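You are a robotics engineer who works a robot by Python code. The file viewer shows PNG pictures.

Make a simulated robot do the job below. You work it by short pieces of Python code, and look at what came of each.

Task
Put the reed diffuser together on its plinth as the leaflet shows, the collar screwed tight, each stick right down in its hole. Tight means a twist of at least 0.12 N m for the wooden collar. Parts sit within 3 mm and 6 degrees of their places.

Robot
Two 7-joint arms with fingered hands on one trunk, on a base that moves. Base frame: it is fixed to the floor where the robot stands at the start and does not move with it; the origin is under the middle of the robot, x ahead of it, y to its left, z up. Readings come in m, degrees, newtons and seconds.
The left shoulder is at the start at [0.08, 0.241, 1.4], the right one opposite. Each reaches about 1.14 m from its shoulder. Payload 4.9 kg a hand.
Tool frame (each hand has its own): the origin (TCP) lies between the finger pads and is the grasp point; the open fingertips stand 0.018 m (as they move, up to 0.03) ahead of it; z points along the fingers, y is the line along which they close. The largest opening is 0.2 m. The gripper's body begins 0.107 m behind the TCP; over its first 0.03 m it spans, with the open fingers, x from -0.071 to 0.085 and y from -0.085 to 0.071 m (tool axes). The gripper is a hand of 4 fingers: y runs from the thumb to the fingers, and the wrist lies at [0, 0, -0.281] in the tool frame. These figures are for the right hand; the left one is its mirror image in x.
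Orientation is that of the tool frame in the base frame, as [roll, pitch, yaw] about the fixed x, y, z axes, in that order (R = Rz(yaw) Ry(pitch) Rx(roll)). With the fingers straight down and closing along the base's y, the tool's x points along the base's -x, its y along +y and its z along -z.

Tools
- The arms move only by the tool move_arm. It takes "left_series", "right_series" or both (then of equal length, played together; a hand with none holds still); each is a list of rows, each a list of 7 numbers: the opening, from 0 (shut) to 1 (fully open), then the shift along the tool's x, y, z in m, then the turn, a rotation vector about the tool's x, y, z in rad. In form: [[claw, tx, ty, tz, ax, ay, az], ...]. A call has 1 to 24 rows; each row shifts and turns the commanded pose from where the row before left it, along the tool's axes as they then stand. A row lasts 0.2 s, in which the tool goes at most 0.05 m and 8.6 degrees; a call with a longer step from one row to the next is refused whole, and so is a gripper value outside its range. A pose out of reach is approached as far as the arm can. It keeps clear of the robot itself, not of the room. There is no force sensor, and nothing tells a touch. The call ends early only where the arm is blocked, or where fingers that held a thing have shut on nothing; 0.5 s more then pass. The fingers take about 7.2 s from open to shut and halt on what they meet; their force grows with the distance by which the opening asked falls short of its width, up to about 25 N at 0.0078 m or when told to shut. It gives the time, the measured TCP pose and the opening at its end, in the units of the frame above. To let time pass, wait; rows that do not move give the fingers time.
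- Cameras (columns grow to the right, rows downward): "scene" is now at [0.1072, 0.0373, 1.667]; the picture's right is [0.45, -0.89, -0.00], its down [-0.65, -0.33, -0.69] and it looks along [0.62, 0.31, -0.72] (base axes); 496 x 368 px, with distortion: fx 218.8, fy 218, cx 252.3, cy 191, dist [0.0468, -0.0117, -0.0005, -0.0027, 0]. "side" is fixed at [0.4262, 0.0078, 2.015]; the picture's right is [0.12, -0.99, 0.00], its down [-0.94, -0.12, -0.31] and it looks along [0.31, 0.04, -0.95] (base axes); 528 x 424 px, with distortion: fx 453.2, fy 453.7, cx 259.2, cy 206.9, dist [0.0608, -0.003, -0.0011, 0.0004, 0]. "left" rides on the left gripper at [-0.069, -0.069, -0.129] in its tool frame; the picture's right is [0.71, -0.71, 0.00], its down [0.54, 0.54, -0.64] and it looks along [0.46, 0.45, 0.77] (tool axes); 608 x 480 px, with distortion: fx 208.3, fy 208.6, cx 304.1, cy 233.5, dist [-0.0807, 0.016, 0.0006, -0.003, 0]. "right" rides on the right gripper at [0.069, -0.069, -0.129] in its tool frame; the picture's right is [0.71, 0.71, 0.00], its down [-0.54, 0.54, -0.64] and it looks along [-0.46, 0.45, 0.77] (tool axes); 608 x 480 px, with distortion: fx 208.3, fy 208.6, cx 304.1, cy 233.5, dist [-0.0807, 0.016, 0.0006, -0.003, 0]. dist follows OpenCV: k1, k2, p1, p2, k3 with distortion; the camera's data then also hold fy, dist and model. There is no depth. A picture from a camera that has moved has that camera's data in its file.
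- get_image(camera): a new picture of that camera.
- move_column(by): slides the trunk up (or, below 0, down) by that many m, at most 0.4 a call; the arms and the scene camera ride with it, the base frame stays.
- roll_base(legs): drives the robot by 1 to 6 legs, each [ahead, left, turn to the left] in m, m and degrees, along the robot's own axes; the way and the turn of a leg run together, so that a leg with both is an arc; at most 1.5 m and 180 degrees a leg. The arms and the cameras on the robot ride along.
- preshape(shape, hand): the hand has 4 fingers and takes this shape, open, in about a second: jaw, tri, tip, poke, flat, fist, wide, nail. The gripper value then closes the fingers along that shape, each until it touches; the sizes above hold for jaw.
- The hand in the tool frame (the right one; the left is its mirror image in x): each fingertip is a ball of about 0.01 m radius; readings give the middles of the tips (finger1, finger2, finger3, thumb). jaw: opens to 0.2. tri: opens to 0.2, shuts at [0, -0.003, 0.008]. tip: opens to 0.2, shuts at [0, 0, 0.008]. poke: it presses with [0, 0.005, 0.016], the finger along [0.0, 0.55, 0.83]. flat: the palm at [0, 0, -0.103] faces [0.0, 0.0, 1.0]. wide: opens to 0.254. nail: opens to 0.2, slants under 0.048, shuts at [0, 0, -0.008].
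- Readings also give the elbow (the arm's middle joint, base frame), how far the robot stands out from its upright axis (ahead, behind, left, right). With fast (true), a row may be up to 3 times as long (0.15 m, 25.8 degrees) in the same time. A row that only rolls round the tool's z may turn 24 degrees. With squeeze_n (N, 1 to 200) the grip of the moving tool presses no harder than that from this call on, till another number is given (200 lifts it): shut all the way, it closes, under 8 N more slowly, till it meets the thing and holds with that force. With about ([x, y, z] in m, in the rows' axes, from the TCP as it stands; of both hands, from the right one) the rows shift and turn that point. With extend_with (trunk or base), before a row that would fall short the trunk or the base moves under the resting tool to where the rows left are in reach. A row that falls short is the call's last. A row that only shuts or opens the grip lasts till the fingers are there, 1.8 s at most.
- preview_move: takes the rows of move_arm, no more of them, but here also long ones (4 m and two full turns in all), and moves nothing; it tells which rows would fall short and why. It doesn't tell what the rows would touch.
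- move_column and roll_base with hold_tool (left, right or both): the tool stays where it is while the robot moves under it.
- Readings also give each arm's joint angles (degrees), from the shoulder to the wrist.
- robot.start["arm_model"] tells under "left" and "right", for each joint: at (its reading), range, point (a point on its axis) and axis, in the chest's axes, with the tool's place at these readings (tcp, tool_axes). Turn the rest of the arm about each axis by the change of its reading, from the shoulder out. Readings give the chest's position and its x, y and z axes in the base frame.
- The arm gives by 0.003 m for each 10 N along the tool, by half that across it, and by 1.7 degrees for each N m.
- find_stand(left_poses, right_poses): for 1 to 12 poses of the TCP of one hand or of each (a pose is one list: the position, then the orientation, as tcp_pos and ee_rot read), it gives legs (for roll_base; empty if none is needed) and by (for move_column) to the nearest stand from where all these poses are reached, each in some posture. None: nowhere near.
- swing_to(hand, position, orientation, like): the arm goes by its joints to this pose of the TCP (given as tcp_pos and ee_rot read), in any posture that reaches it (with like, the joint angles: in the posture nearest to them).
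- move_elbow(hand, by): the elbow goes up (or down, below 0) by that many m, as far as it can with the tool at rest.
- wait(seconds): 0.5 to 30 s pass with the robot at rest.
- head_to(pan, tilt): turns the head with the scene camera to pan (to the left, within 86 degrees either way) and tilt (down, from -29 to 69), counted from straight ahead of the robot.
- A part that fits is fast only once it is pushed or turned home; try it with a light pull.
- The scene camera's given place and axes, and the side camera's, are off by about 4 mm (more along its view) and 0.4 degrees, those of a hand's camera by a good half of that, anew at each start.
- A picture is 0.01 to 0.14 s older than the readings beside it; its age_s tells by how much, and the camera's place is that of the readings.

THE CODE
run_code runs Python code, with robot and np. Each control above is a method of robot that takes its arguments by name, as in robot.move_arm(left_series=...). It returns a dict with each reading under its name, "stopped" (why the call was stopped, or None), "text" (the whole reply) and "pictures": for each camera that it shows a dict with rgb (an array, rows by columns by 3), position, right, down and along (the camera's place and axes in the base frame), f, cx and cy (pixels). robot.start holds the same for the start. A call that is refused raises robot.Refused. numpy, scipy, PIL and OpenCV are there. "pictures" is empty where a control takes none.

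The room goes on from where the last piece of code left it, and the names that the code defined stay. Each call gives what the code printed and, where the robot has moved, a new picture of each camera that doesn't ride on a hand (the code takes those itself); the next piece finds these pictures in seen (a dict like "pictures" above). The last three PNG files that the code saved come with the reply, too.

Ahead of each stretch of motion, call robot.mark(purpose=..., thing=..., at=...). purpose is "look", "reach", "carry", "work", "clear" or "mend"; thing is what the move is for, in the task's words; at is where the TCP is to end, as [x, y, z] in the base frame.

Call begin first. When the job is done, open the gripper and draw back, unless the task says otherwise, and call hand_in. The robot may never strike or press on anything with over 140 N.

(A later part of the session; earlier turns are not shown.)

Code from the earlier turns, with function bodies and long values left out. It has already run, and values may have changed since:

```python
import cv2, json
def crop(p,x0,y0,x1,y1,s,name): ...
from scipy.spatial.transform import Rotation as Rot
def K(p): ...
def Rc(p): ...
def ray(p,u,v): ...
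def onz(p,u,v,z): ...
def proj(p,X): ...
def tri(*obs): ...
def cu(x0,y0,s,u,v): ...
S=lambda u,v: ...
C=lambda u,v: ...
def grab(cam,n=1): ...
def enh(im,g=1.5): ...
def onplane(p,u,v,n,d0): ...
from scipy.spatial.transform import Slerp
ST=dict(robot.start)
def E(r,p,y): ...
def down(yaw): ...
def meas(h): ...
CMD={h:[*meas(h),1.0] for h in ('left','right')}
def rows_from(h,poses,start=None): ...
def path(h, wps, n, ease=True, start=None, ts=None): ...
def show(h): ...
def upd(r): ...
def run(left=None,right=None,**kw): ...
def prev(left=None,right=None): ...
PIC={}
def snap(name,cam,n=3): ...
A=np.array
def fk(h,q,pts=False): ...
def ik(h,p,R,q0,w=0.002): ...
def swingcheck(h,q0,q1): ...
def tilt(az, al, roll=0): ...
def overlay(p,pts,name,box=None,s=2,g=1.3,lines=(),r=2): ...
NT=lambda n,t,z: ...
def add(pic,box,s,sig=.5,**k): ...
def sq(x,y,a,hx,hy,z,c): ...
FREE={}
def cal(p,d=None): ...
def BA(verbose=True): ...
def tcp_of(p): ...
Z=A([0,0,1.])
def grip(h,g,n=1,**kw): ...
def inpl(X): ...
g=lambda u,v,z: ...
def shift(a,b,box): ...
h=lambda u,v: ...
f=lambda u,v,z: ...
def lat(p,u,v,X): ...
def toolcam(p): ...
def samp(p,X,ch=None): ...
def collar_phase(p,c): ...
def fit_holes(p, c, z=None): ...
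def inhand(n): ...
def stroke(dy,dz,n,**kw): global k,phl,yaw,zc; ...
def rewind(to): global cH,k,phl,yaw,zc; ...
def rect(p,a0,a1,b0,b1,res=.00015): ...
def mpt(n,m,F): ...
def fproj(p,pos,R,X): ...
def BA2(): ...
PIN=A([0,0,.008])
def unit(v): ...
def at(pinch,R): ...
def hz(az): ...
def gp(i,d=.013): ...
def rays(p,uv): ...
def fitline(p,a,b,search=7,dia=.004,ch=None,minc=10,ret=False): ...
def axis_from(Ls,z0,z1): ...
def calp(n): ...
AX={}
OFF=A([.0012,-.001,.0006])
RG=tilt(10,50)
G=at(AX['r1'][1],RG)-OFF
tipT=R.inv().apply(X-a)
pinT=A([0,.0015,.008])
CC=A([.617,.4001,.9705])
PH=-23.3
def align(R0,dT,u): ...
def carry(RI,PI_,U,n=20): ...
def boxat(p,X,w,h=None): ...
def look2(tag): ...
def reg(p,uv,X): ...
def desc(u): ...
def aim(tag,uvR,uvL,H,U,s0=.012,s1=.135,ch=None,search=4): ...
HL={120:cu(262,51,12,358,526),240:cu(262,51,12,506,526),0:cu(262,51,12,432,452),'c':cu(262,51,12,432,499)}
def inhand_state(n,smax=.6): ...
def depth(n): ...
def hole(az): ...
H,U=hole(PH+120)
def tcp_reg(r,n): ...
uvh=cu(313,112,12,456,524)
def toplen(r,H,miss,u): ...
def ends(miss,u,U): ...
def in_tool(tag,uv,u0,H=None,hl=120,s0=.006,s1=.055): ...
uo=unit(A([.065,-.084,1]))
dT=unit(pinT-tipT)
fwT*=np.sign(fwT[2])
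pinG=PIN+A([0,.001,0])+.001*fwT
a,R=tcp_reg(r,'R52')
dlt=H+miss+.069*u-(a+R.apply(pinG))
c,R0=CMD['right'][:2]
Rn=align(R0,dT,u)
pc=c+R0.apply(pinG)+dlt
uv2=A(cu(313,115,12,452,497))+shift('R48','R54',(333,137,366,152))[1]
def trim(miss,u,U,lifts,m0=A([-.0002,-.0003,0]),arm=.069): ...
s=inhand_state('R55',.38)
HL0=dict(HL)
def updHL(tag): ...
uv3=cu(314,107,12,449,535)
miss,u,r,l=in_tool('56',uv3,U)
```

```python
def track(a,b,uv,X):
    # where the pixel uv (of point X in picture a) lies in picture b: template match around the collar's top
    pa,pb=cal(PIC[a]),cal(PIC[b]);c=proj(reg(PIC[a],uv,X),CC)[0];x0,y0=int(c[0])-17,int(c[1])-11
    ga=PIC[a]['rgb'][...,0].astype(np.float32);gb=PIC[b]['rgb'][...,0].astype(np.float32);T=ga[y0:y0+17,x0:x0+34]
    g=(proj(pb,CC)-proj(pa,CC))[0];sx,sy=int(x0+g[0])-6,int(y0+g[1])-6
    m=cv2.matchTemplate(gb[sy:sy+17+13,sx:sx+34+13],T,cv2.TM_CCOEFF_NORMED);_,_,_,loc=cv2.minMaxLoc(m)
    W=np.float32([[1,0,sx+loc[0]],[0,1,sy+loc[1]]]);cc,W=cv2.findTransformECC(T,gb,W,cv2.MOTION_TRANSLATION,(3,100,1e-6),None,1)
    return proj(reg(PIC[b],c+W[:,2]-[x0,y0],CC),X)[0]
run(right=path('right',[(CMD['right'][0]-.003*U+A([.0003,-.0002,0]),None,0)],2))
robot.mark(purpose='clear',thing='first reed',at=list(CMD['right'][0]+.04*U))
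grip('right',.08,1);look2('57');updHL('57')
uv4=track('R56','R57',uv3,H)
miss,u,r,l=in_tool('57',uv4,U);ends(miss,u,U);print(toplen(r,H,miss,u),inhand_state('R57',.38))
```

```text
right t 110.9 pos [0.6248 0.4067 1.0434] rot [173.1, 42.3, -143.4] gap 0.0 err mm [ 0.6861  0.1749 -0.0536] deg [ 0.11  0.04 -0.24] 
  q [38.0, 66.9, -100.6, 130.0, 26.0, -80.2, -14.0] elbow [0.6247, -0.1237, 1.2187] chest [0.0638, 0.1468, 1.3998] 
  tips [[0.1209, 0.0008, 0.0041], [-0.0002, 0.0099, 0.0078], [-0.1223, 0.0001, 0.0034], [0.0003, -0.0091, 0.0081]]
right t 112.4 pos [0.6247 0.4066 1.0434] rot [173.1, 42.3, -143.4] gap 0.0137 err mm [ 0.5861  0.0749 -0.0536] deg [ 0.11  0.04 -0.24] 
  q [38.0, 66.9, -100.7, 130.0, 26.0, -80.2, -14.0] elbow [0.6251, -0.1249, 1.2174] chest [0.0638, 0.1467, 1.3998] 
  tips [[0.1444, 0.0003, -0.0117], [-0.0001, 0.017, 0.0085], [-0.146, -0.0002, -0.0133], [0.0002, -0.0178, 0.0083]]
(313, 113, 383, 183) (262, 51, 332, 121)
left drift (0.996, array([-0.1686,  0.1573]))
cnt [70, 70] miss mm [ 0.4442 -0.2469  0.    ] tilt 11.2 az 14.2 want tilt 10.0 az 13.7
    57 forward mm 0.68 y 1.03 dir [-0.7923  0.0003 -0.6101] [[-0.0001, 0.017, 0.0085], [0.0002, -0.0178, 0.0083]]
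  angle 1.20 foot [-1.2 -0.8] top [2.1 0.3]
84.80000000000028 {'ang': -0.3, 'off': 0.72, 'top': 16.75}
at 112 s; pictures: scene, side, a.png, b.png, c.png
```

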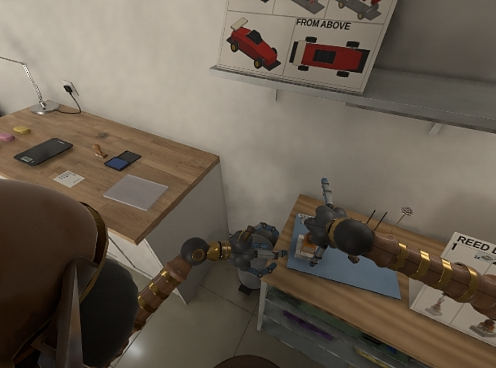

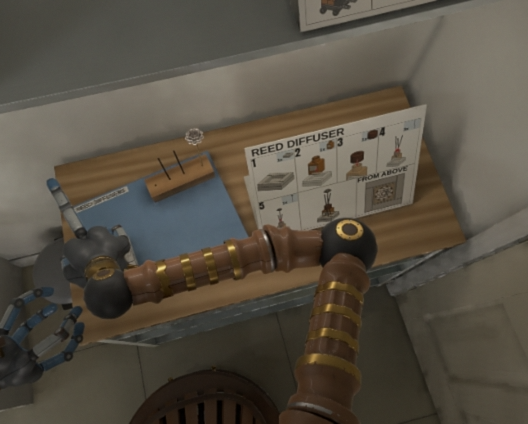

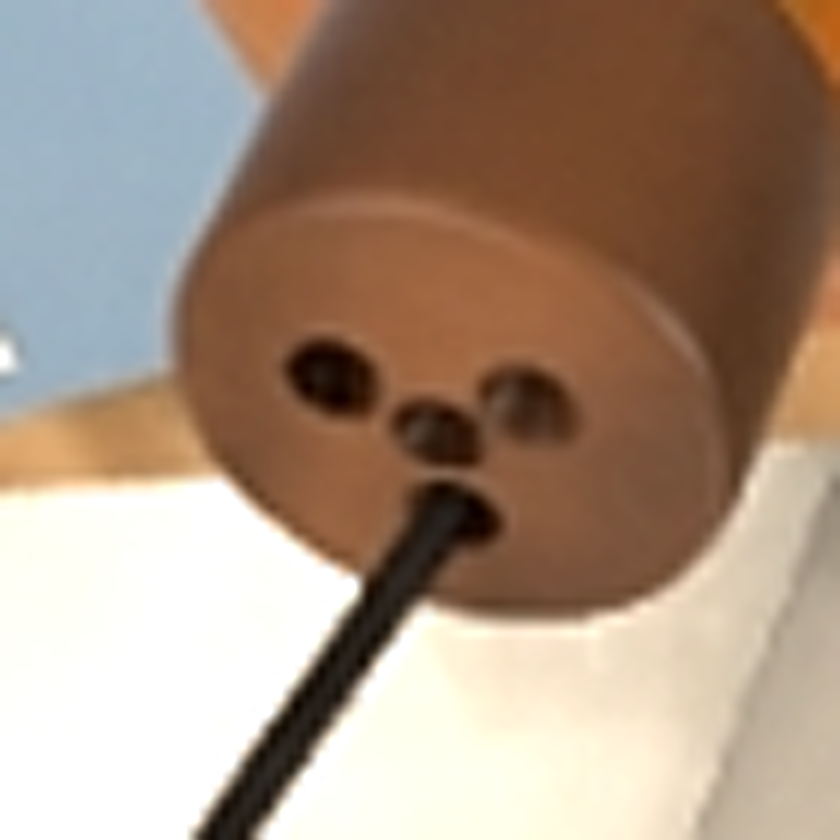

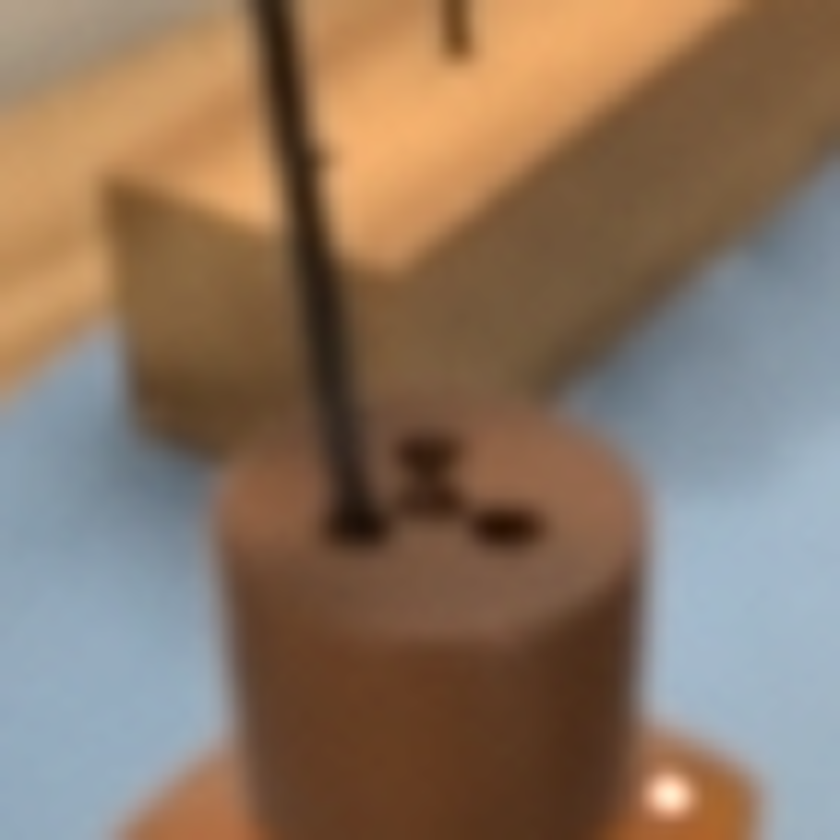

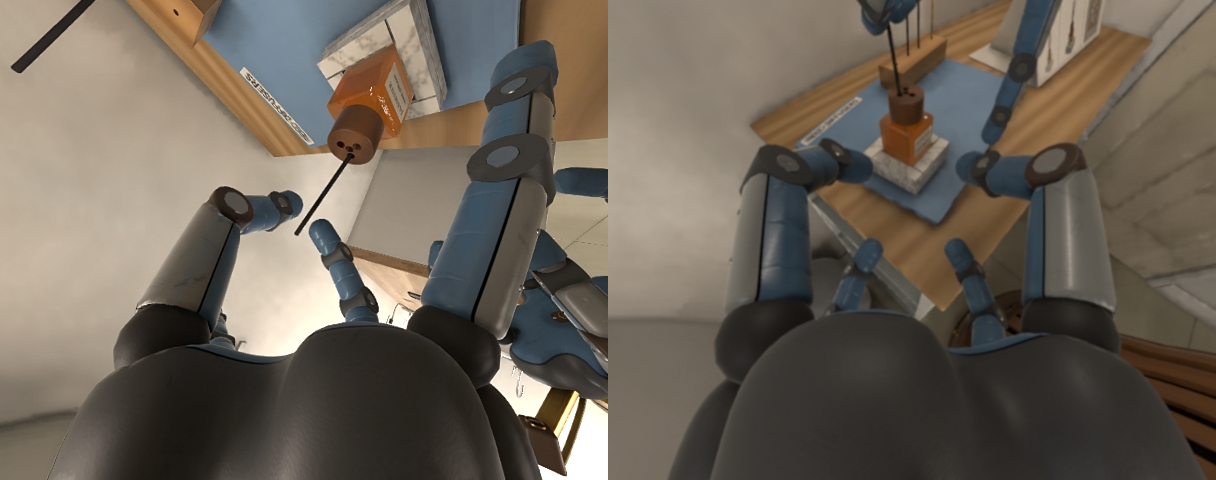

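```python
def seg(a,b,r,n=8): return np.c_[np.linspace(A(a,float),A(b,float),n),np.full(n,r)]
def hand_spheres(g,idle=.146):
    h=max(g*.1,.0)+.01;zi=-.014 if idle>.13 else .005
    S_=[seg([0,-h,.008],[0,-h-.018,-.012],.0105,5),seg([0,-h-.018,-.012],[0,-h*.7-.045,-.045],.013,5),seg([0,-h*.7-.045,-.045],[0,-.045,-.12],.015,5),
        seg([0,h,.008],[0,h+.023,-.004],.0105,5),seg([0,h+.023,-.004],[0,h*.7+.052,-.04],.013,5),seg([0,h*.7+.052,-.04],[0,.045,-.12],.015,5)]
    for s in(1,-1): S_+=[seg([s*idle,0,zi],[s*.11,0,-.06],.014,6),seg([s*.11,0,-.06],[s*.05,0,-.12],.016,6)]
    S_+=[seg([0,0,-.15],[0,0,-.16],.072,2),seg([0,0,-.2],[0,0,-.281],.05,3),seg([.069,-.069,-.135],[.03,-.03,-.2],.024,4)]
    return np.vstack(S_)
OB={}
def setreed(name,H,miss,u): OB[name]=seg(H+miss,H+miss+.085*u,.002,30)
setreed('d1',H,miss,u);PLACED={120:(H,miss,u)}
for s in('r2','r3'): OB[s]=seg(AX[s][0],AX[s][1]+.014*Z,.002,40)
OB['fl']=np.vstack([seg(AX['fl'][0],AX['fl'][1]+.02*Z,.002,40),[[.8935,.2215,1.056,.022]]])
OB['bottle']=np.vstack([[[.617,.4,.9,.05],[.617,.4,.92,.04],[.617,.4,.955,.025]]])
OB['leaf']=np.vstack([seg(FREE['leafBL'],FREE['leafTL'],.003,40),seg(FREE['leafTL'],FREE['leafTR'],.003,40)])
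aL,RL=meas('left');ls=[]
for d in([1,0],[0,1],[-1,0],[0,-1]):
    d=A(d);ls+=[seg([*d*.055,.008],[*d*.085,-.04],.014,5),seg([*d*.085,-.04],[*d*.045,-.12],.016,5)]
ls=np.vstack(ls+[[[-.069,-.069,-.13,.025],[0,0,-.15,.072]]]);ls[:,:3]=aL+RL.apply(ls[:,:3]);OB['left']=ls
def clear(ps,start=None):
    W=[start or CMD['right']]+list(ps);out={k:9 for k in OB}
    for w0,w1 in zip(W[:-1],W[1:]):
        sl=Slerp([0,1],Rot.concatenate([w0[1],w1[1]]))
        for f_ in(.33,.66,1):
            hs=np.vstack([hand_spheres(w1[2]),hand_spheres(w1[2],.116)]);X=w0[0]+(w1[0]-w0[0])*f_+sl(f_).apply(hs[:,:3])
            for k_,o in OB.items(): out[k_]=min(out[k_],(np.linalg.norm(X[:,None]-o[None,:,:3],axis=2)-hs[:,3:]-o[None,:,3]).min())
    out={k_:round(float(v*1e3),1) for k_,v in out.items()};print('clearance mm',out);return min(out.values())
def to_rack(s,az,U,name,via=A([.70,.335,1.09]),n=20):
    global G,RG
    RG=align(tilt(az,50),dT,unit(AX[s][1]-AX[s][0]));G=AX[s][1]-RG.apply(pinG)-OFF
    c,R0=CMD['right'][:2]
    p1=path('right',[(c+.04*U-.004*R0.apply(fwT),R0,.08)],5)
    sl=Slerp([0,1],Rot.concatenate([R0,RG]))
    p2=path('right',[(via,sl(.45),.08),(G-.03*hz(az)+.006*Z,RG,.08),(G,RG,.08)],n,start=p1[-1])
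    m=clear(p1+p2);assert m>2
    r=prev(right=(p1+p2)[-24:]);assert 'fall short' not in r['text']
    run(right=p1)
    robot.mark(purpose='reach',thing=name,at=list(G));run(right=p2)
def check_grasp(s,tag):
    p=snap('R'+tag,'right');l=snap('L'+tag,'left');sd=snap('S'+tag,'side')
    overlay(toolcam(p),[pinG],'a.png',(230,90,400,290),5,g=1.3);overlay(l,[],'b.png',(220,0,400,200),5,g=1.6)
    L=fitline(cal(p),AX[s][0],AX[s][1],5);a,R=tcp_of(p);a2=A(ST['right_tcp_pos'])
    print(L['cnt'],'pinch off plane mm',(a+R.apply(pinG)-L['o'])@L['n']*1e3,L['n'])
    for x in(a,a2):
        e=R.inv().apply(AX[s][1]-x)-PIN;print('forward',e@fwT*1e3,'y',e[1]*1e3)
to_rack('r2',10,U,'second reed');check_grasp('r2','58')
```

```text
clearance mm {'d1': 5.2, 'r2': 5.3, 'r3': 13.4, 'fl': 47.4, 'bottle': 30.7, 'leaf': 134.2, 'left': 74.5}
every row is in reach
right fingertips at the last pose, as now bent (base frame): [[0.731, 0.28, 0.922], [0.831, 0.315, 1.022], [0.905, 0.312, 1.151], [0.836, 0.282, 1.023]]
right t 113.9 pos [0.6272 0.4072 1.0842] rot [173.1, 42.2, -143.4] gap 0.0137 err mm [-0.7425  1.6874  0.7119] deg [ 0.05  0.12 -0.24] 
  q [37.1, 69.2, -95.9, 131.6, 30.8, -82.9, -14.6] elbow [0.6375, -0.1199, 1.2377] chest [0.0638, 0.1467, 1.3998] 
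  tips [[0.1456, 0.0001, -0.0144], [-0.0001, 0.017, 0.0085], [-0.1435, 0.0001, -0.0112], [0.0002, -0.0178, 0.0083]]
right t 118.1 pos [0.8267 0.2964 1.0275] rot [-179.4, 52.1, -169.7] gap 0.0137 err mm [-0.3608 -1.5485 -0.8155] deg [ 0.32  0.09 -0.18] 
  q [42.4, 66.6, -101.1, 115.6, 12.0, -88.4, -2.5] elbow [0.6182, -0.1546, 1.2149] chest [0.0642, 0.1466, 1.4001] 
  tips [[0.1456, 0.0001, -0.0144], [-0.0001, 0.017, 0.0085], [-0.1435, 0.0001, -0.0112], [0.0002, -0.0178, 0.0083]]
70 pinch off plane mm -1.105176689205719 [ 0.5709 -0.8209  0.0153]
forward 2.144081602687775 y 0.09367023768829538
forward 2.638666983662079 y 1.2511129850780423
at 118 s; pictures: scene, side, a.png, b.png
```

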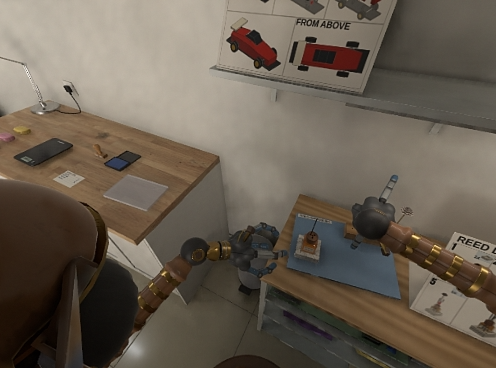

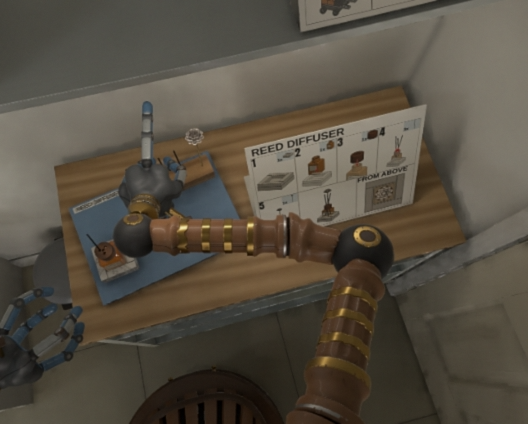

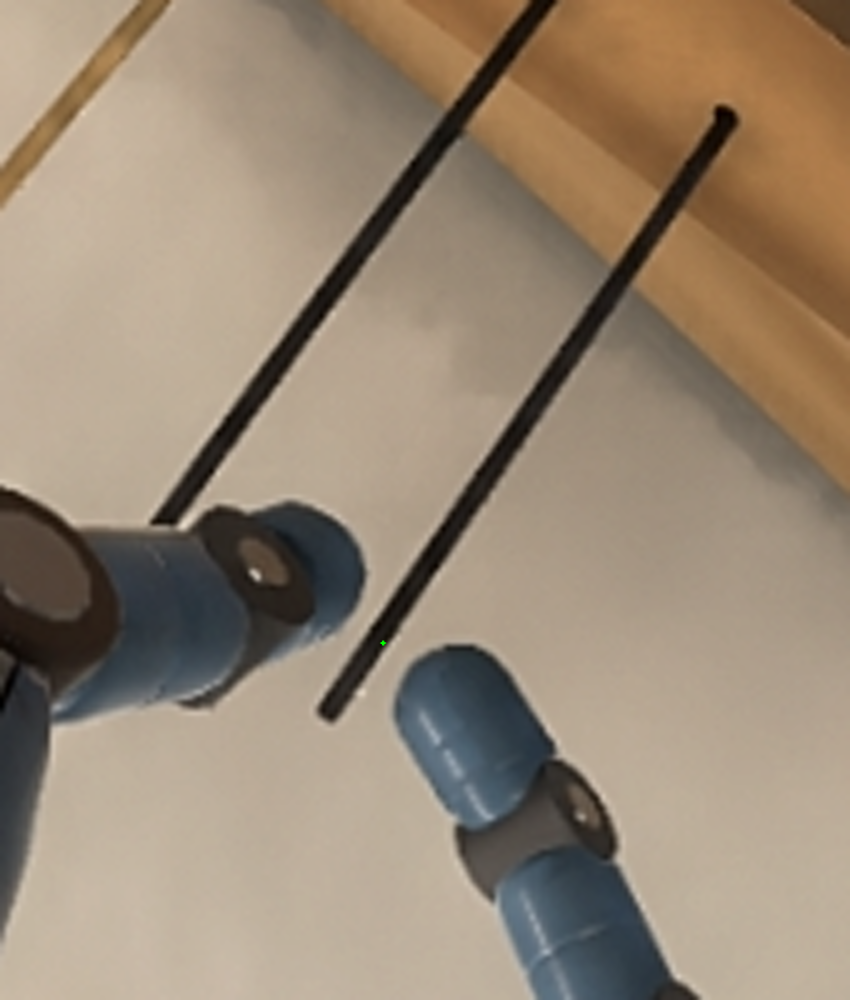

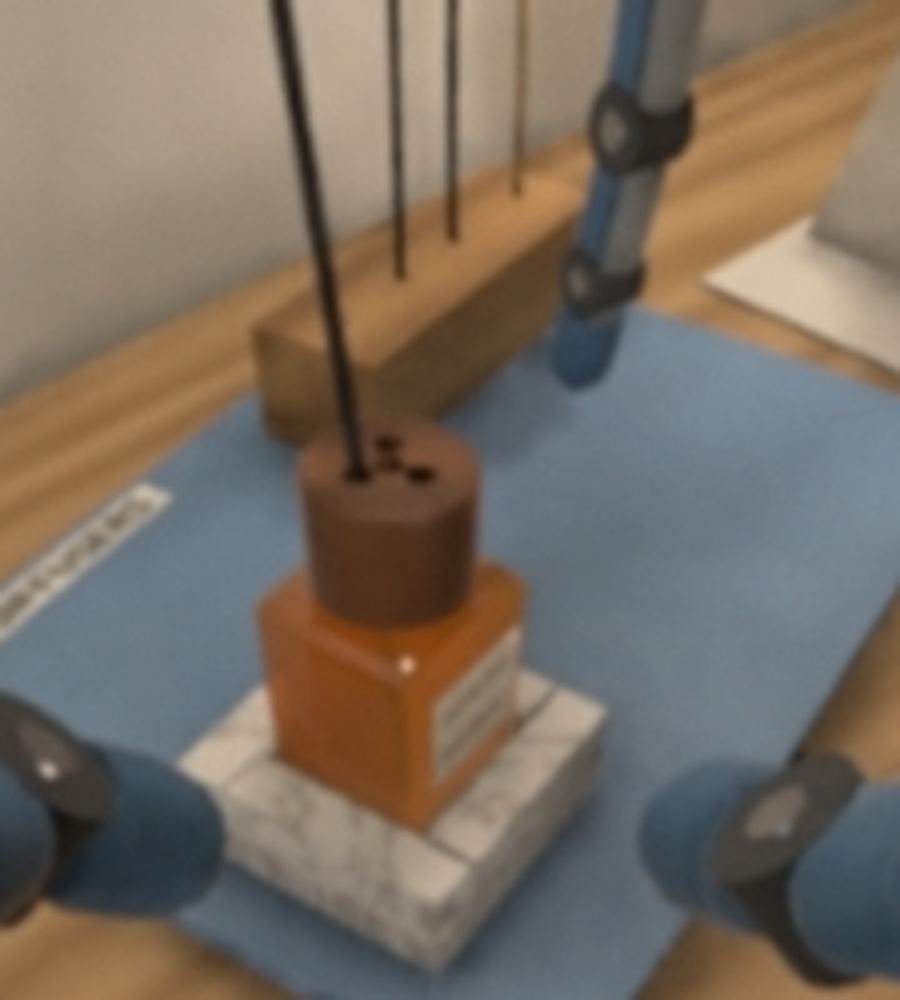

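```python
def reed_clear(ps,skip,start=None):
    W=[start or CMD['right']]+list(ps);out={}
    for w0,w1 in zip(W[:-1],W[1:]):
        sl=Slerp([0,1],Rot.concatenate([w0[1],w1[1]]))
        for f_ in(.25,.5,.75,1):
            X=w0[0]+(w1[0]-w0[0])*f_+sl(f_).apply(np.linspace(pinT,tipT,50))
            for k_,o in OB.items():
                if k_ not in skip: out[k_]=min(out.get(k_,9),(np.linalg.norm(X[:,None]-o[None,:,:3],axis=2)-.002-o[None,:,3]).min())
            if np.linalg.norm((X[-1]-CC)[:2])<.04: out['collar']=min(out.get('collar',9),X[-1,2]-CC[2])
    out={k_:round(float(v*1e3),1) for k_,v in out.items()};print('stick clearance',out);return min(out.values())
def take(s,tag):
    p=snap('R'+tag,'right',2);st=inhand_state('R'+tag);print(st);assert abs(st['off'])<2.2
    u0=unit(AX[s][1]-AX[s][0]);del OB[s]
    run(right=path('right',[(CMD['right'][0]+.062*u0,None,0)],6))
    p=snap('R'+tag+'b','right',2);st=inhand_state('R'+tag+'b');print(st);assert abs(st['off'])<2.2 and abs(st['ang'])<3 and 10<st['top']<22
    return st
def carry2(RI,PI_,U,side=A([0,-.03,0]),n=20,pre=A([.006,-.008,0])):
    c=CMD['right'][0];sl=Slerp([0,1],Rot.concatenate([CMD['right'][1],RI]))
    mid=c+.55*(PI_-c)+side;mid[2]=PI_[2]+.014
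    ps=path('right',[(mid,sl(.6),0),(PI_-OFF+.012*U+pre,RI,0),(PI_-OFF,RI,0)],n)
    assert reed_clear(ps,('bottle',))>4 and clear(ps)>8
    print('down:',end='');clear([(PI_-.093*U,RI,.08)],start=(PI_,RI,0))
    r=prev(right=ps);assert 'fall short' not in r['text']
    run(right=ps)
c,R0=CMD['right'][:2];c=c+R0.apply(fwT)*.0008
run(right=[(c,R0,.08),(c,R0,0)],squeeze_n=5)
H,U=hole(PH+240)
RI=align(tilt(36,50),dT,U);PI_=H+.008*U-RI.apply(tipT)
robot.mark(purpose='carry',thing='second reed',at=list(PI_-.093*U))
st=take('r2','59')
OFF=A([.001,.0005,.0003])
carry2(RI,PI_,U);look2('60')
```

```text
right t 119.6 pos [0.827  0.2979 1.0282] rot [-179.5, 52.1, -169.7] gap 0.0 err mm [-0.8486 -0.1877 -0.121 ] deg [ 0.38  0.1  -0.1 ] 
  q [42.3, 66.6, -101.1, 115.5, 12.0, -88.3, -2.5] elbow [0.6213, -0.157, 1.2139] chest [0.0642, 0.1465, 1.4001] 
  tips [[0.136, -0.0002, -0.0056], [0.0006, 0.0082, 0.0094], [-0.1351, 0.0004, -0.0037], [0.0004, -0.0091, 0.0091]]
{'ang': 0.56, 'off': 1.8, 'top': 16.25}
right t 121.3 pos [0.829  0.2983 1.0893] rot [-179.5, 52.1, -169.7] gap 0.0 err mm [ 1.7116 -0.4924 -1.0145] deg [ 0.38  0.1  -0.1 ] 
  q [41.6, 70.1, -95.7, 118.7, 17.6, -92.3, -4.5] elbow [0.6297, -0.1535, 1.2474] chest [0.0642, 0.1465, 1.3999] 
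  tips [[0.1216, 0.0002, 0.0039], [0.0006, 0.0082, 0.0094], [-0.1214, -0.0001, 0.0031], [-0.0006, -0.0099, 0.0092]]
{'ang': 0.39, 'off': 1.89, 'top': 16.25}
stick clearance {'d1': 11.6, 'r3': 38.4, 'fl': 76.1, 'leaf': 204.1, 'left': 115.5, 'collar': 7.6}
clearance mm {'d1': 73.5, 'r3': 46.2, 'fl': 61.5, 'bottle': 82.1, 'leaf': 138.0, 'left': 66.2}
down:clearance mm {'d1': 15.7, 'r3': 252.5, 'fl': 280.1, 'bottle': 31.6, 'leaf': 317.6, 'left': 43.5}
every row is in reach
right fingertips at the last pose, as now bent (base frame): [[0.539, 0.356, 1.036], [0.587, 0.421, 1.128], [0.637, 0.468, 1.229], [0.597, 0.406, 1.131]]
right t 126.1 pos [0.5851 0.4104 1.1353] rot [-164.2, 52.4, -131.5] gap 0.0 err mm [-0.0963 -0.355   0.5077] deg [ 0.49 -0.13 -0.11] 
  q [22.6, 73.8, -98.3, 136.8, 18.7, -107.5, -6.8] elbow [0.6532, -0.0127, 1.2714] chest [0.0636, 0.1472, 1.3999] 
  tips [[0.1216, 0.0002, 0.0039], [0.0006, 0.0082, 0.0094], [-0.1214, -0.0001, 0.0031], [-0.0006, -0.0099, 0.0092]]
(355, 49, 425, 119) (262, 50, 332, 120)
at 126 s; pictures: scene, side, a.png, b.png, c.png
```

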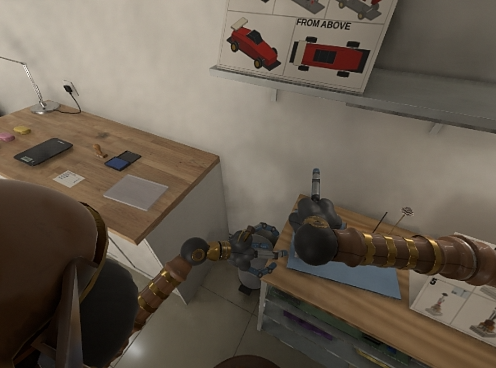

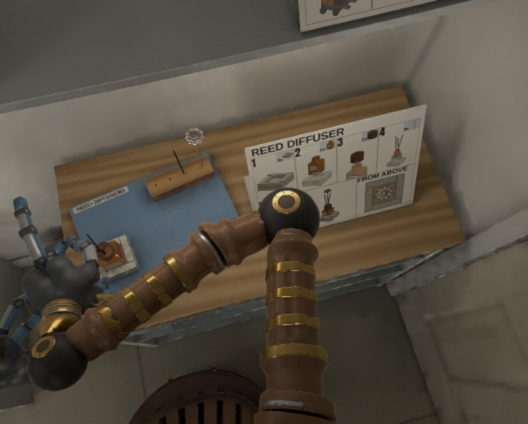

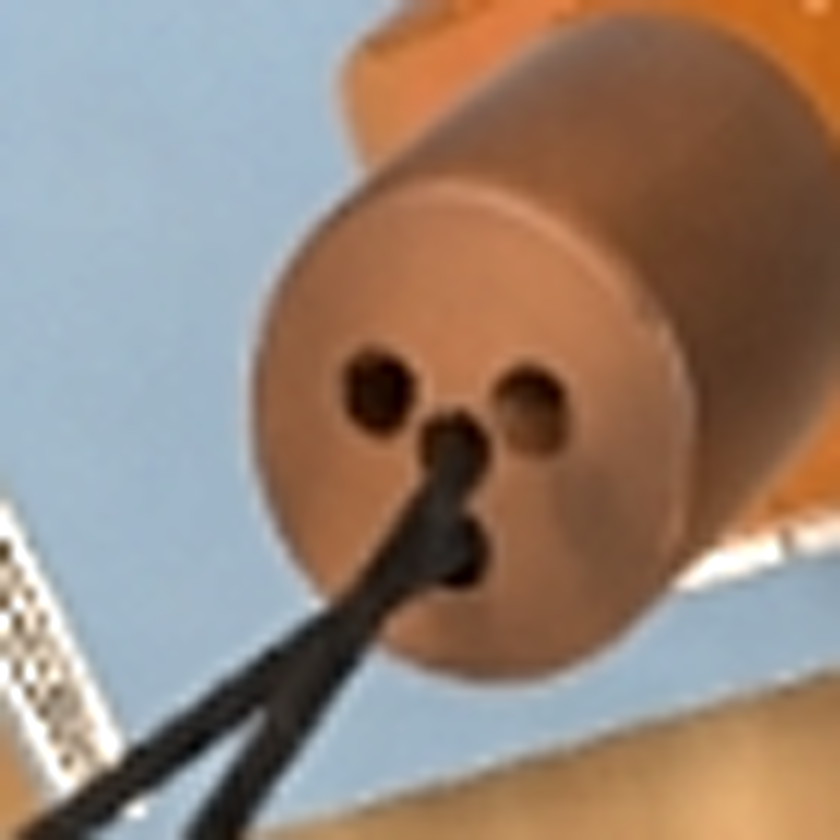

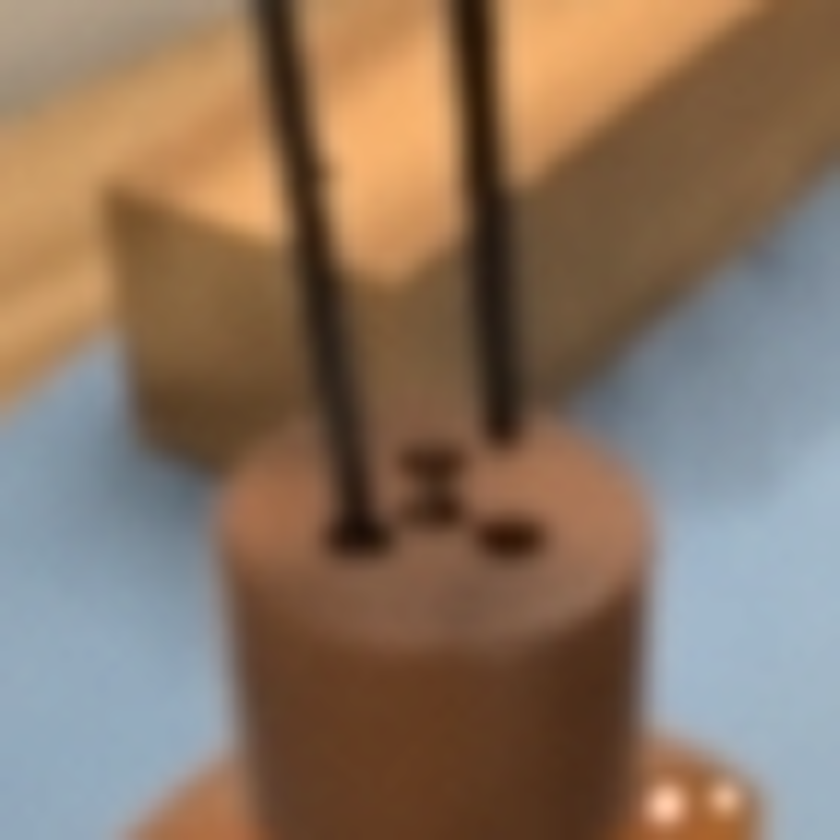

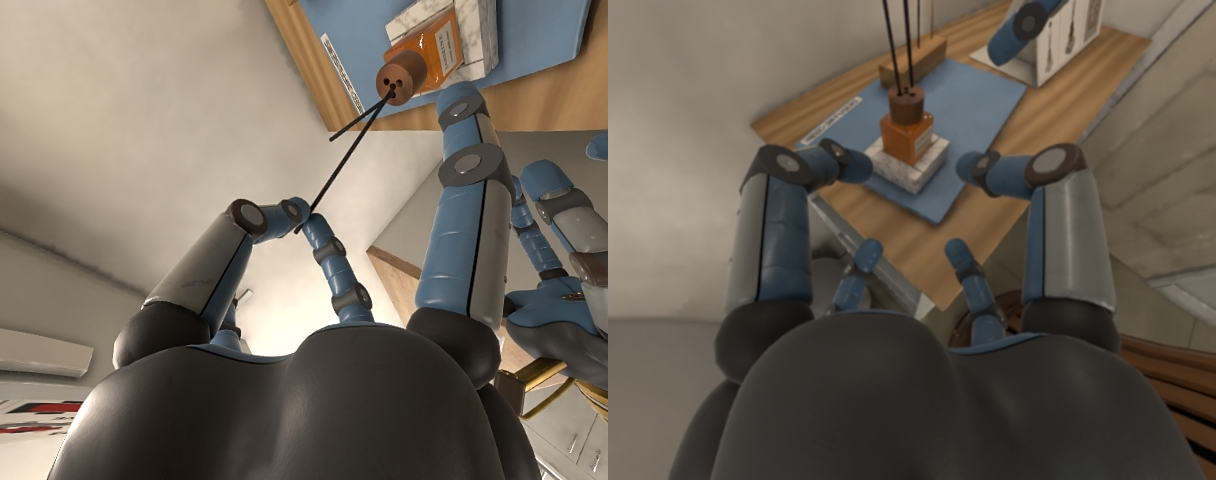

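```python
updHL('60');uvA=cu(355,49,12,531,411)
miss,u,r,l=in_tool('60',uvA,U,hl=240,s0=.02,s1=.135);ends(miss,u,U)
o,d=ray(l,*cu(262,50,12,504,443));hgt=np.linalg.lstsq(np.c_[u,-d],o-H-miss,rcond=None)[0][0];print('tip height',hgt)
def Uin(U,back=.5):  # slant to hold it at: it leans about half a degree more once let go
    t=np.arccos(U[2])-np.radians(back);return np.r_[unit(U[:2])*np.sin(t),np.cos(t)]
UI=Uin(U)
if np.linalg.norm(miss)<.006:
    d_=hgt-.003
    run(right=trim(miss,u,UI,[(.4,-.25*d_),(.85,-.7*d_),(1,-d_)],m0=A([-.0002,-.0002,0]),arm=.154+hgt));look2('61')
```

```text
left drift (0.992, array([-0.0448, -0.0207]))
cnt [63, 37] miss mm [ 1.7843 -1.2571  0.    ] tilt 10.1 az 134.2 want tilt 10.0 az 133.7
    60 forward mm 1.70 y 0.19 dir [-0.7866  0.0074 -0.6174] [[0.0006, 0.0082, 0.0094], [-0.0006, -0.0099, 0.0092]]
  angle 0.12 foot [ 2.  -1.3] top [ 1.6 -1.3]
tip height 0.008331810126149662
right t 127.2 pos [0.5854 0.4087 1.1285] rot [-164.8, 52.1, -132.0] gap 0.0 err mm [ 0.2516 -1.4289 -1.3251] deg [ 0.14 -0.12 -0.12] 
  q [23.2, 73.4, -99.0, 136.7, 18.0, -106.8, -6.6] elbow [0.6546, -0.0177, 1.2648] chest [0.0636, 0.1472, 1.3999] 
  tips [[0.1216, 0.0002, 0.0039], [0.0006, 0.0082, 0.0094], [-0.1214, -0.0001, 0.0031], [-0.0006, -0.0099, 0.0092]]
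(353, 54, 423, 124) (262, 50, 332, 120)
at 127 s; pictures: scene, side, a.png, b.png, c.png
```

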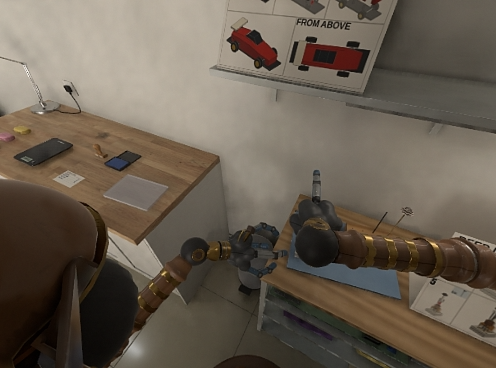

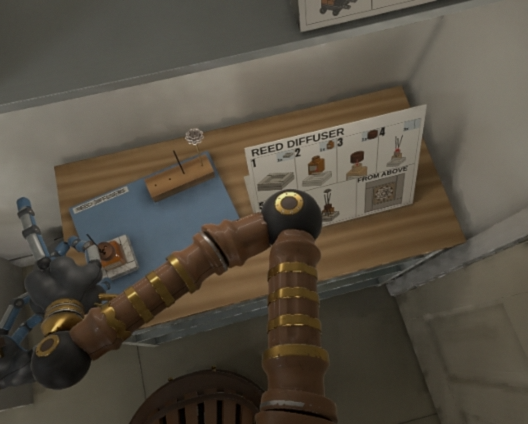

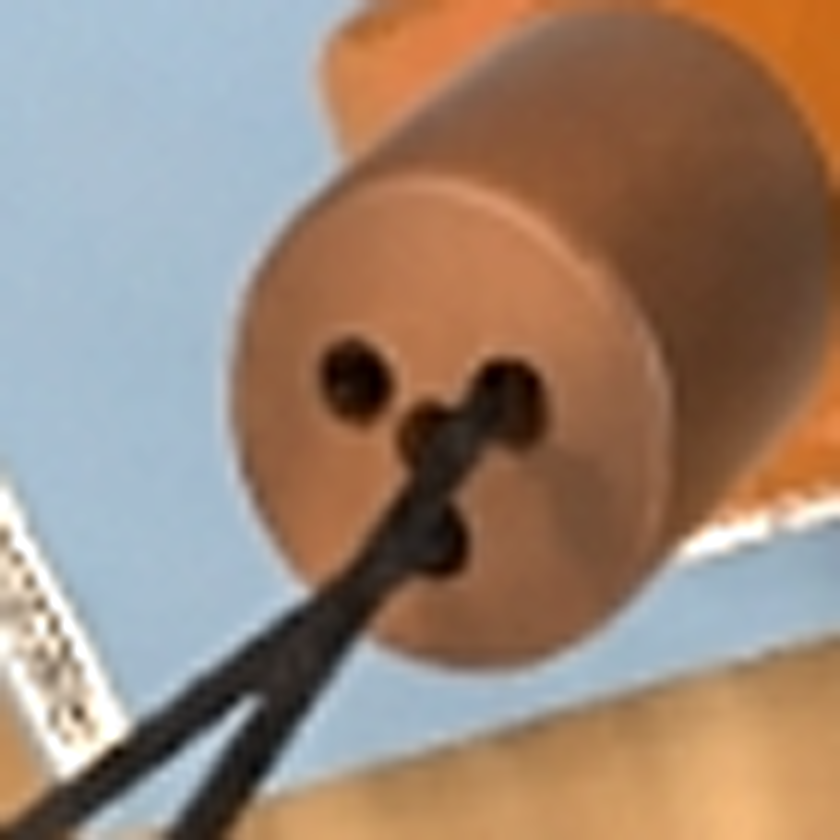

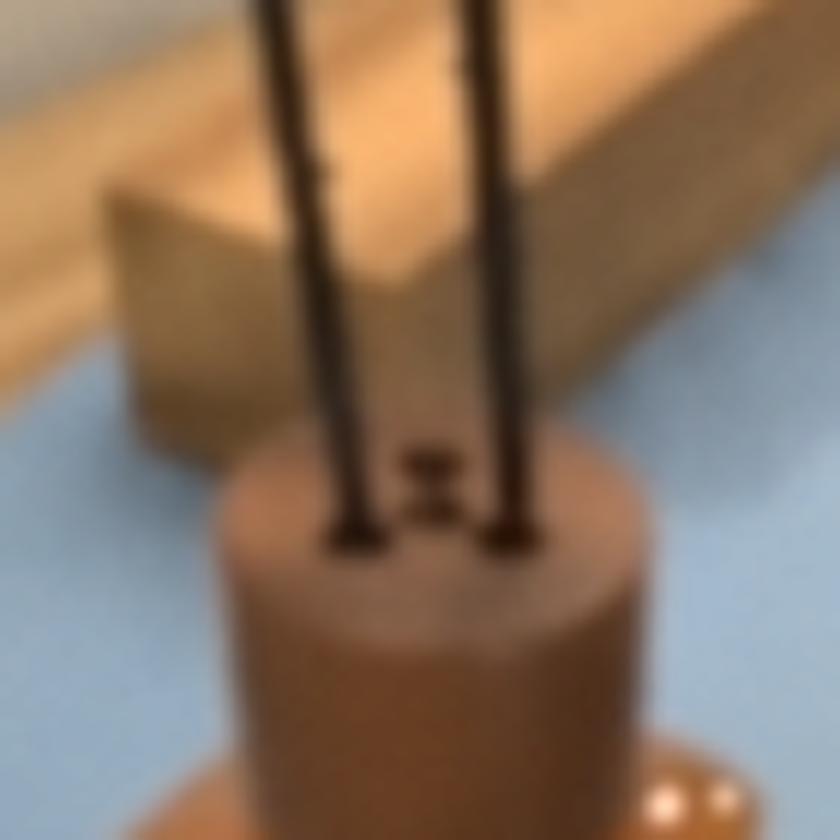

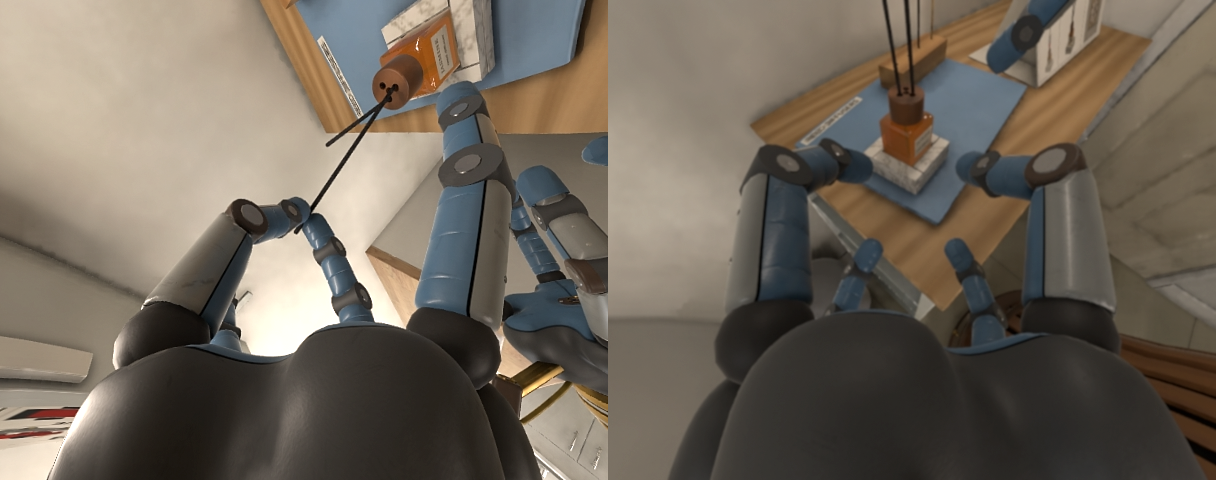

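```python
updHL('61');uvA=cu(353,54,12,508,404)
miss,u,r,l=in_tool('61',uvA,U,hl=240,s0=.02,s1=.135);ends(miss,u,U);print(inhand_state('R61'),depth('R60'),depth('R61'))
```

```text
left drift (0.992, array([-0.1264,  0.052 ]))
cnt [65, 37] miss mm [ 0.7917 -1.5354  0.    ] tilt 9.6 az 133.8 want tilt 10.0 az 133.7
    61 forward mm 1.40 y 0.07 dir [-0.7867  0.0079 -0.6173] [[0.0006, 0.0082, 0.0094], [-0.0006, -0.0099, 0.0092]]
  angle 0.38 foot [ 0.4 -1.1] top [ 1.2 -2. ]
{'ang': 0.3, 'off': 1.91, 'top': 16.0} -8.902512707638893 -2.1336436853579874
at 127 s; pictures: none, as the robot has not moved
```

```python
M0=A([-.0002,-.0002,0])
run(right=path('right',[(CMD['right'][0]-(miss-M0),None,0)],2));look2('62');updHL('62')
uvB=track('R61','R62',uvA,H)
miss,u,r,l=in_tool('62',uvB,U,hl=240,s0=.02,s1=.135);print(depth('R62'))
if np.linalg.norm(miss-M0)<.0009:
    robot.mark(purpose='work',thing='second reed',at=list(CMD['right'][0]-.087*u))
    run(right=path('right',[(CMD['right'][0]-.7*(miss-M0)-.002*u,None,0),(CMD['right'][0]-.7*(miss-M0)-.02*u,None,0)],6))
    look2('63');print(inhand_state('R63',.4))
```

```text
right t 127.8 pos [0.5844 0.4119 1.1294] rot [-164.8, 52.1, -132.0] gap 0.0 err mm [ 0.2433  0.4357 -0.4251] deg [ 0.14 -0.12 -0.12] 
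  q [22.9, 73.3, -98.9, 136.6, 18.1, -106.9, -6.6] elbow [0.651, -0.0164, 1.2636] chest [0.0631, 0.1467, 1.3996] 
  tips [[0.121, 0.0002, 0.0038], [0.0006, 0.0082, 0.0094], [-0.1211, 0.0, 0.004], [-0.0006, -0.0099, 0.0092]]
(351, 53, 421, 123) (262, 50, 332, 120)
left drift (0.991, array([-0.0419, -0.0164]))
cnt [64, 37] miss mm [-0.1417 -0.1736  0.    ] tilt 9.7 az 133.2 want tilt 10.0 az 133.7
    62 forward mm 1.16 y -0.21 dir [-0.7869  0.0082 -0.617 ] [[0.0006, 0.0082, 0.0094], [-0.0006, -0.0099, 0.0092]]
-2.7014493289645327
right t 129.4 pos [0.5867 0.409  1.1108] rot [-164.8, 52.1, -132.0] gap 0.0 err mm [0.2791 0.0126 0.6889] deg [ 0.14 -0.12 -0.12] 
  q [23.7, 72.4, -101.5, 135.9, 15.8, -105.5, -6.1] elbow [0.6487, -0.0222, 1.2582] chest [0.0631, 0.1466, 1.3996] 
  tips [[0.121, 0.0002, 0.0038], [0.0006, 0.0082, 0.0094], [-0.1211, 0.0, 0.004], [-0.0006, -0.0099, 0.0092]]
(342, 65, 412, 135) (262, 50, 332, 120)
{'ang': 0.5, 'off': 2.06, 'top': 15.75}
at 129 s; pictures: scene, side, a.png, b.png, c.png
```

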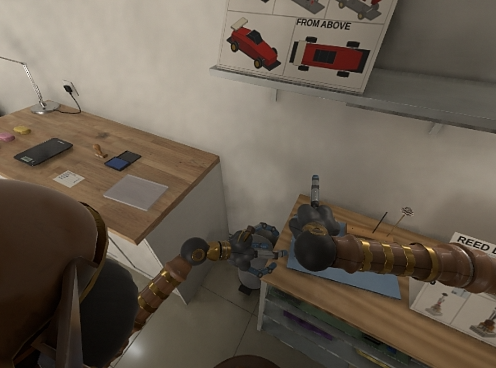

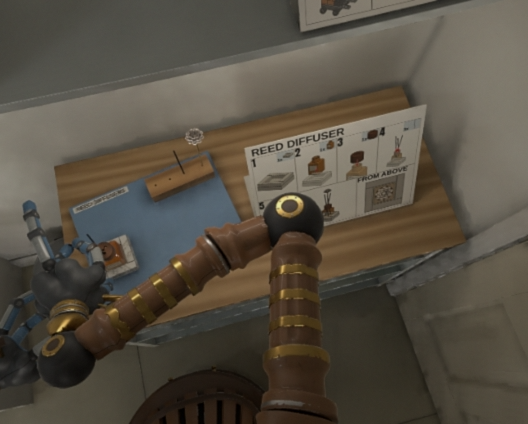

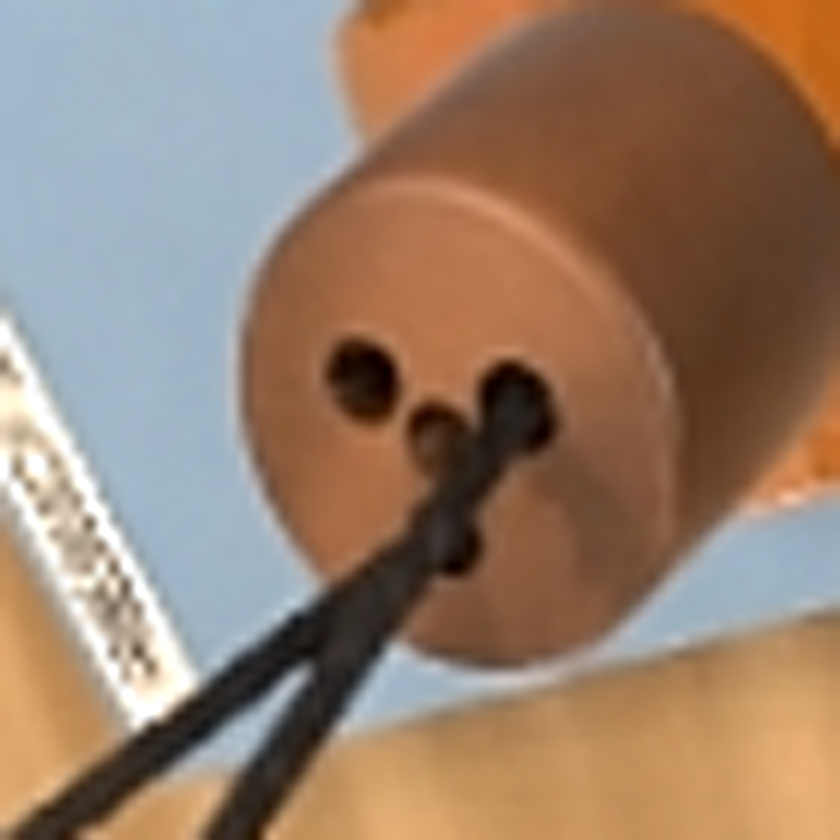

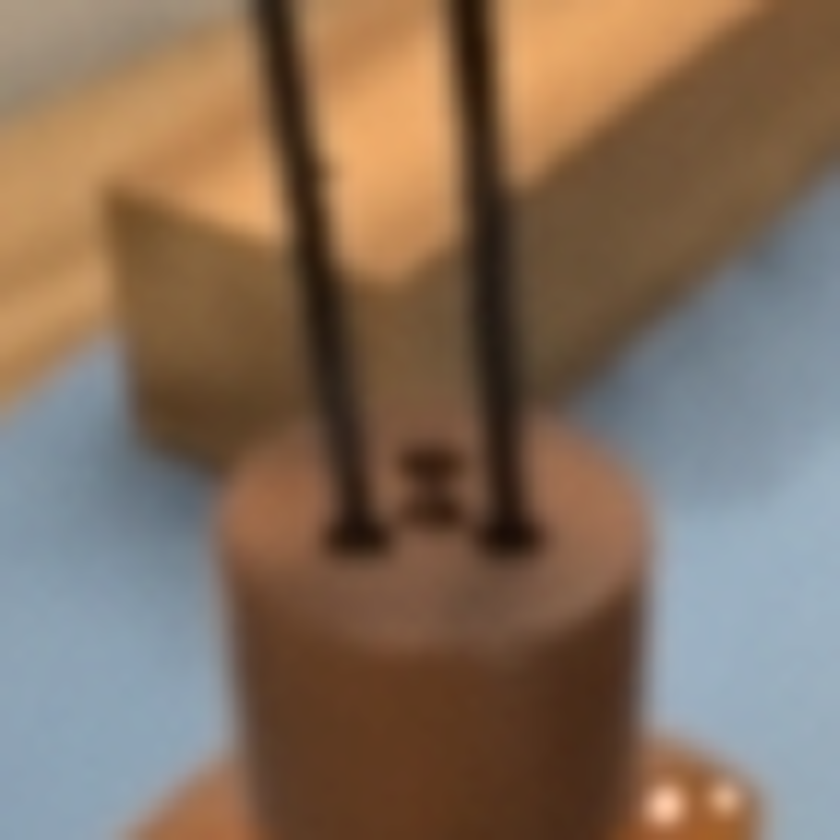

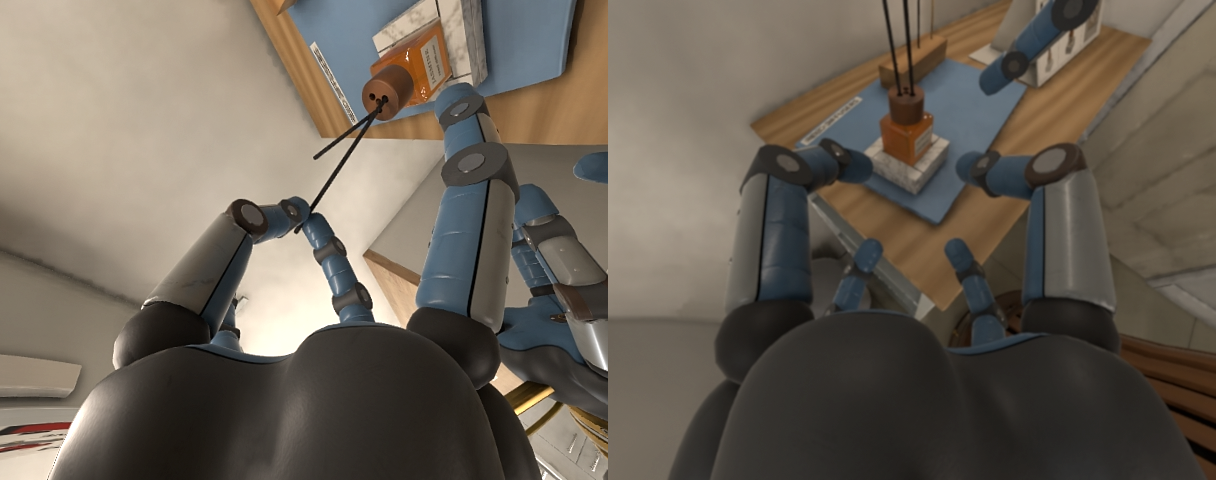

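```python
run(right=path('right',[(CMD['right'][0]-.064*u,None,0)],10));look2('64');print(inhand_state('R64',.3),depth('R64'))
```

```text
right t 131.7 pos [0.595  0.4014 1.046 ] rot [-164.8, 52.2, -132.0] gap 0.0 err mm [ 1.2031  0.2795 -1.0261] deg [ 0.22 -0.18 -0.12] 
  q [26.1, 70.1, -109.8, 132.6, 9.0, -99.9, -3.7] elbow [0.6419, -0.0442, 1.2322] chest [0.0632, 0.1492, 1.4] 
  tips [[0.121, 0.0002, 0.0038], [0.0006, 0.0082, 0.0094], [-0.1211, 0.0, 0.004], [0.001, -0.0088, 0.0092]]
(309, 114, 379, 184) (262, 50, 332, 120)
{'ang': 0.9, 'off': 1.84, 'top': 16.0} 81.91374454588568
at 132 s; pictures: scene, side, a.png, b.png, c.png
```

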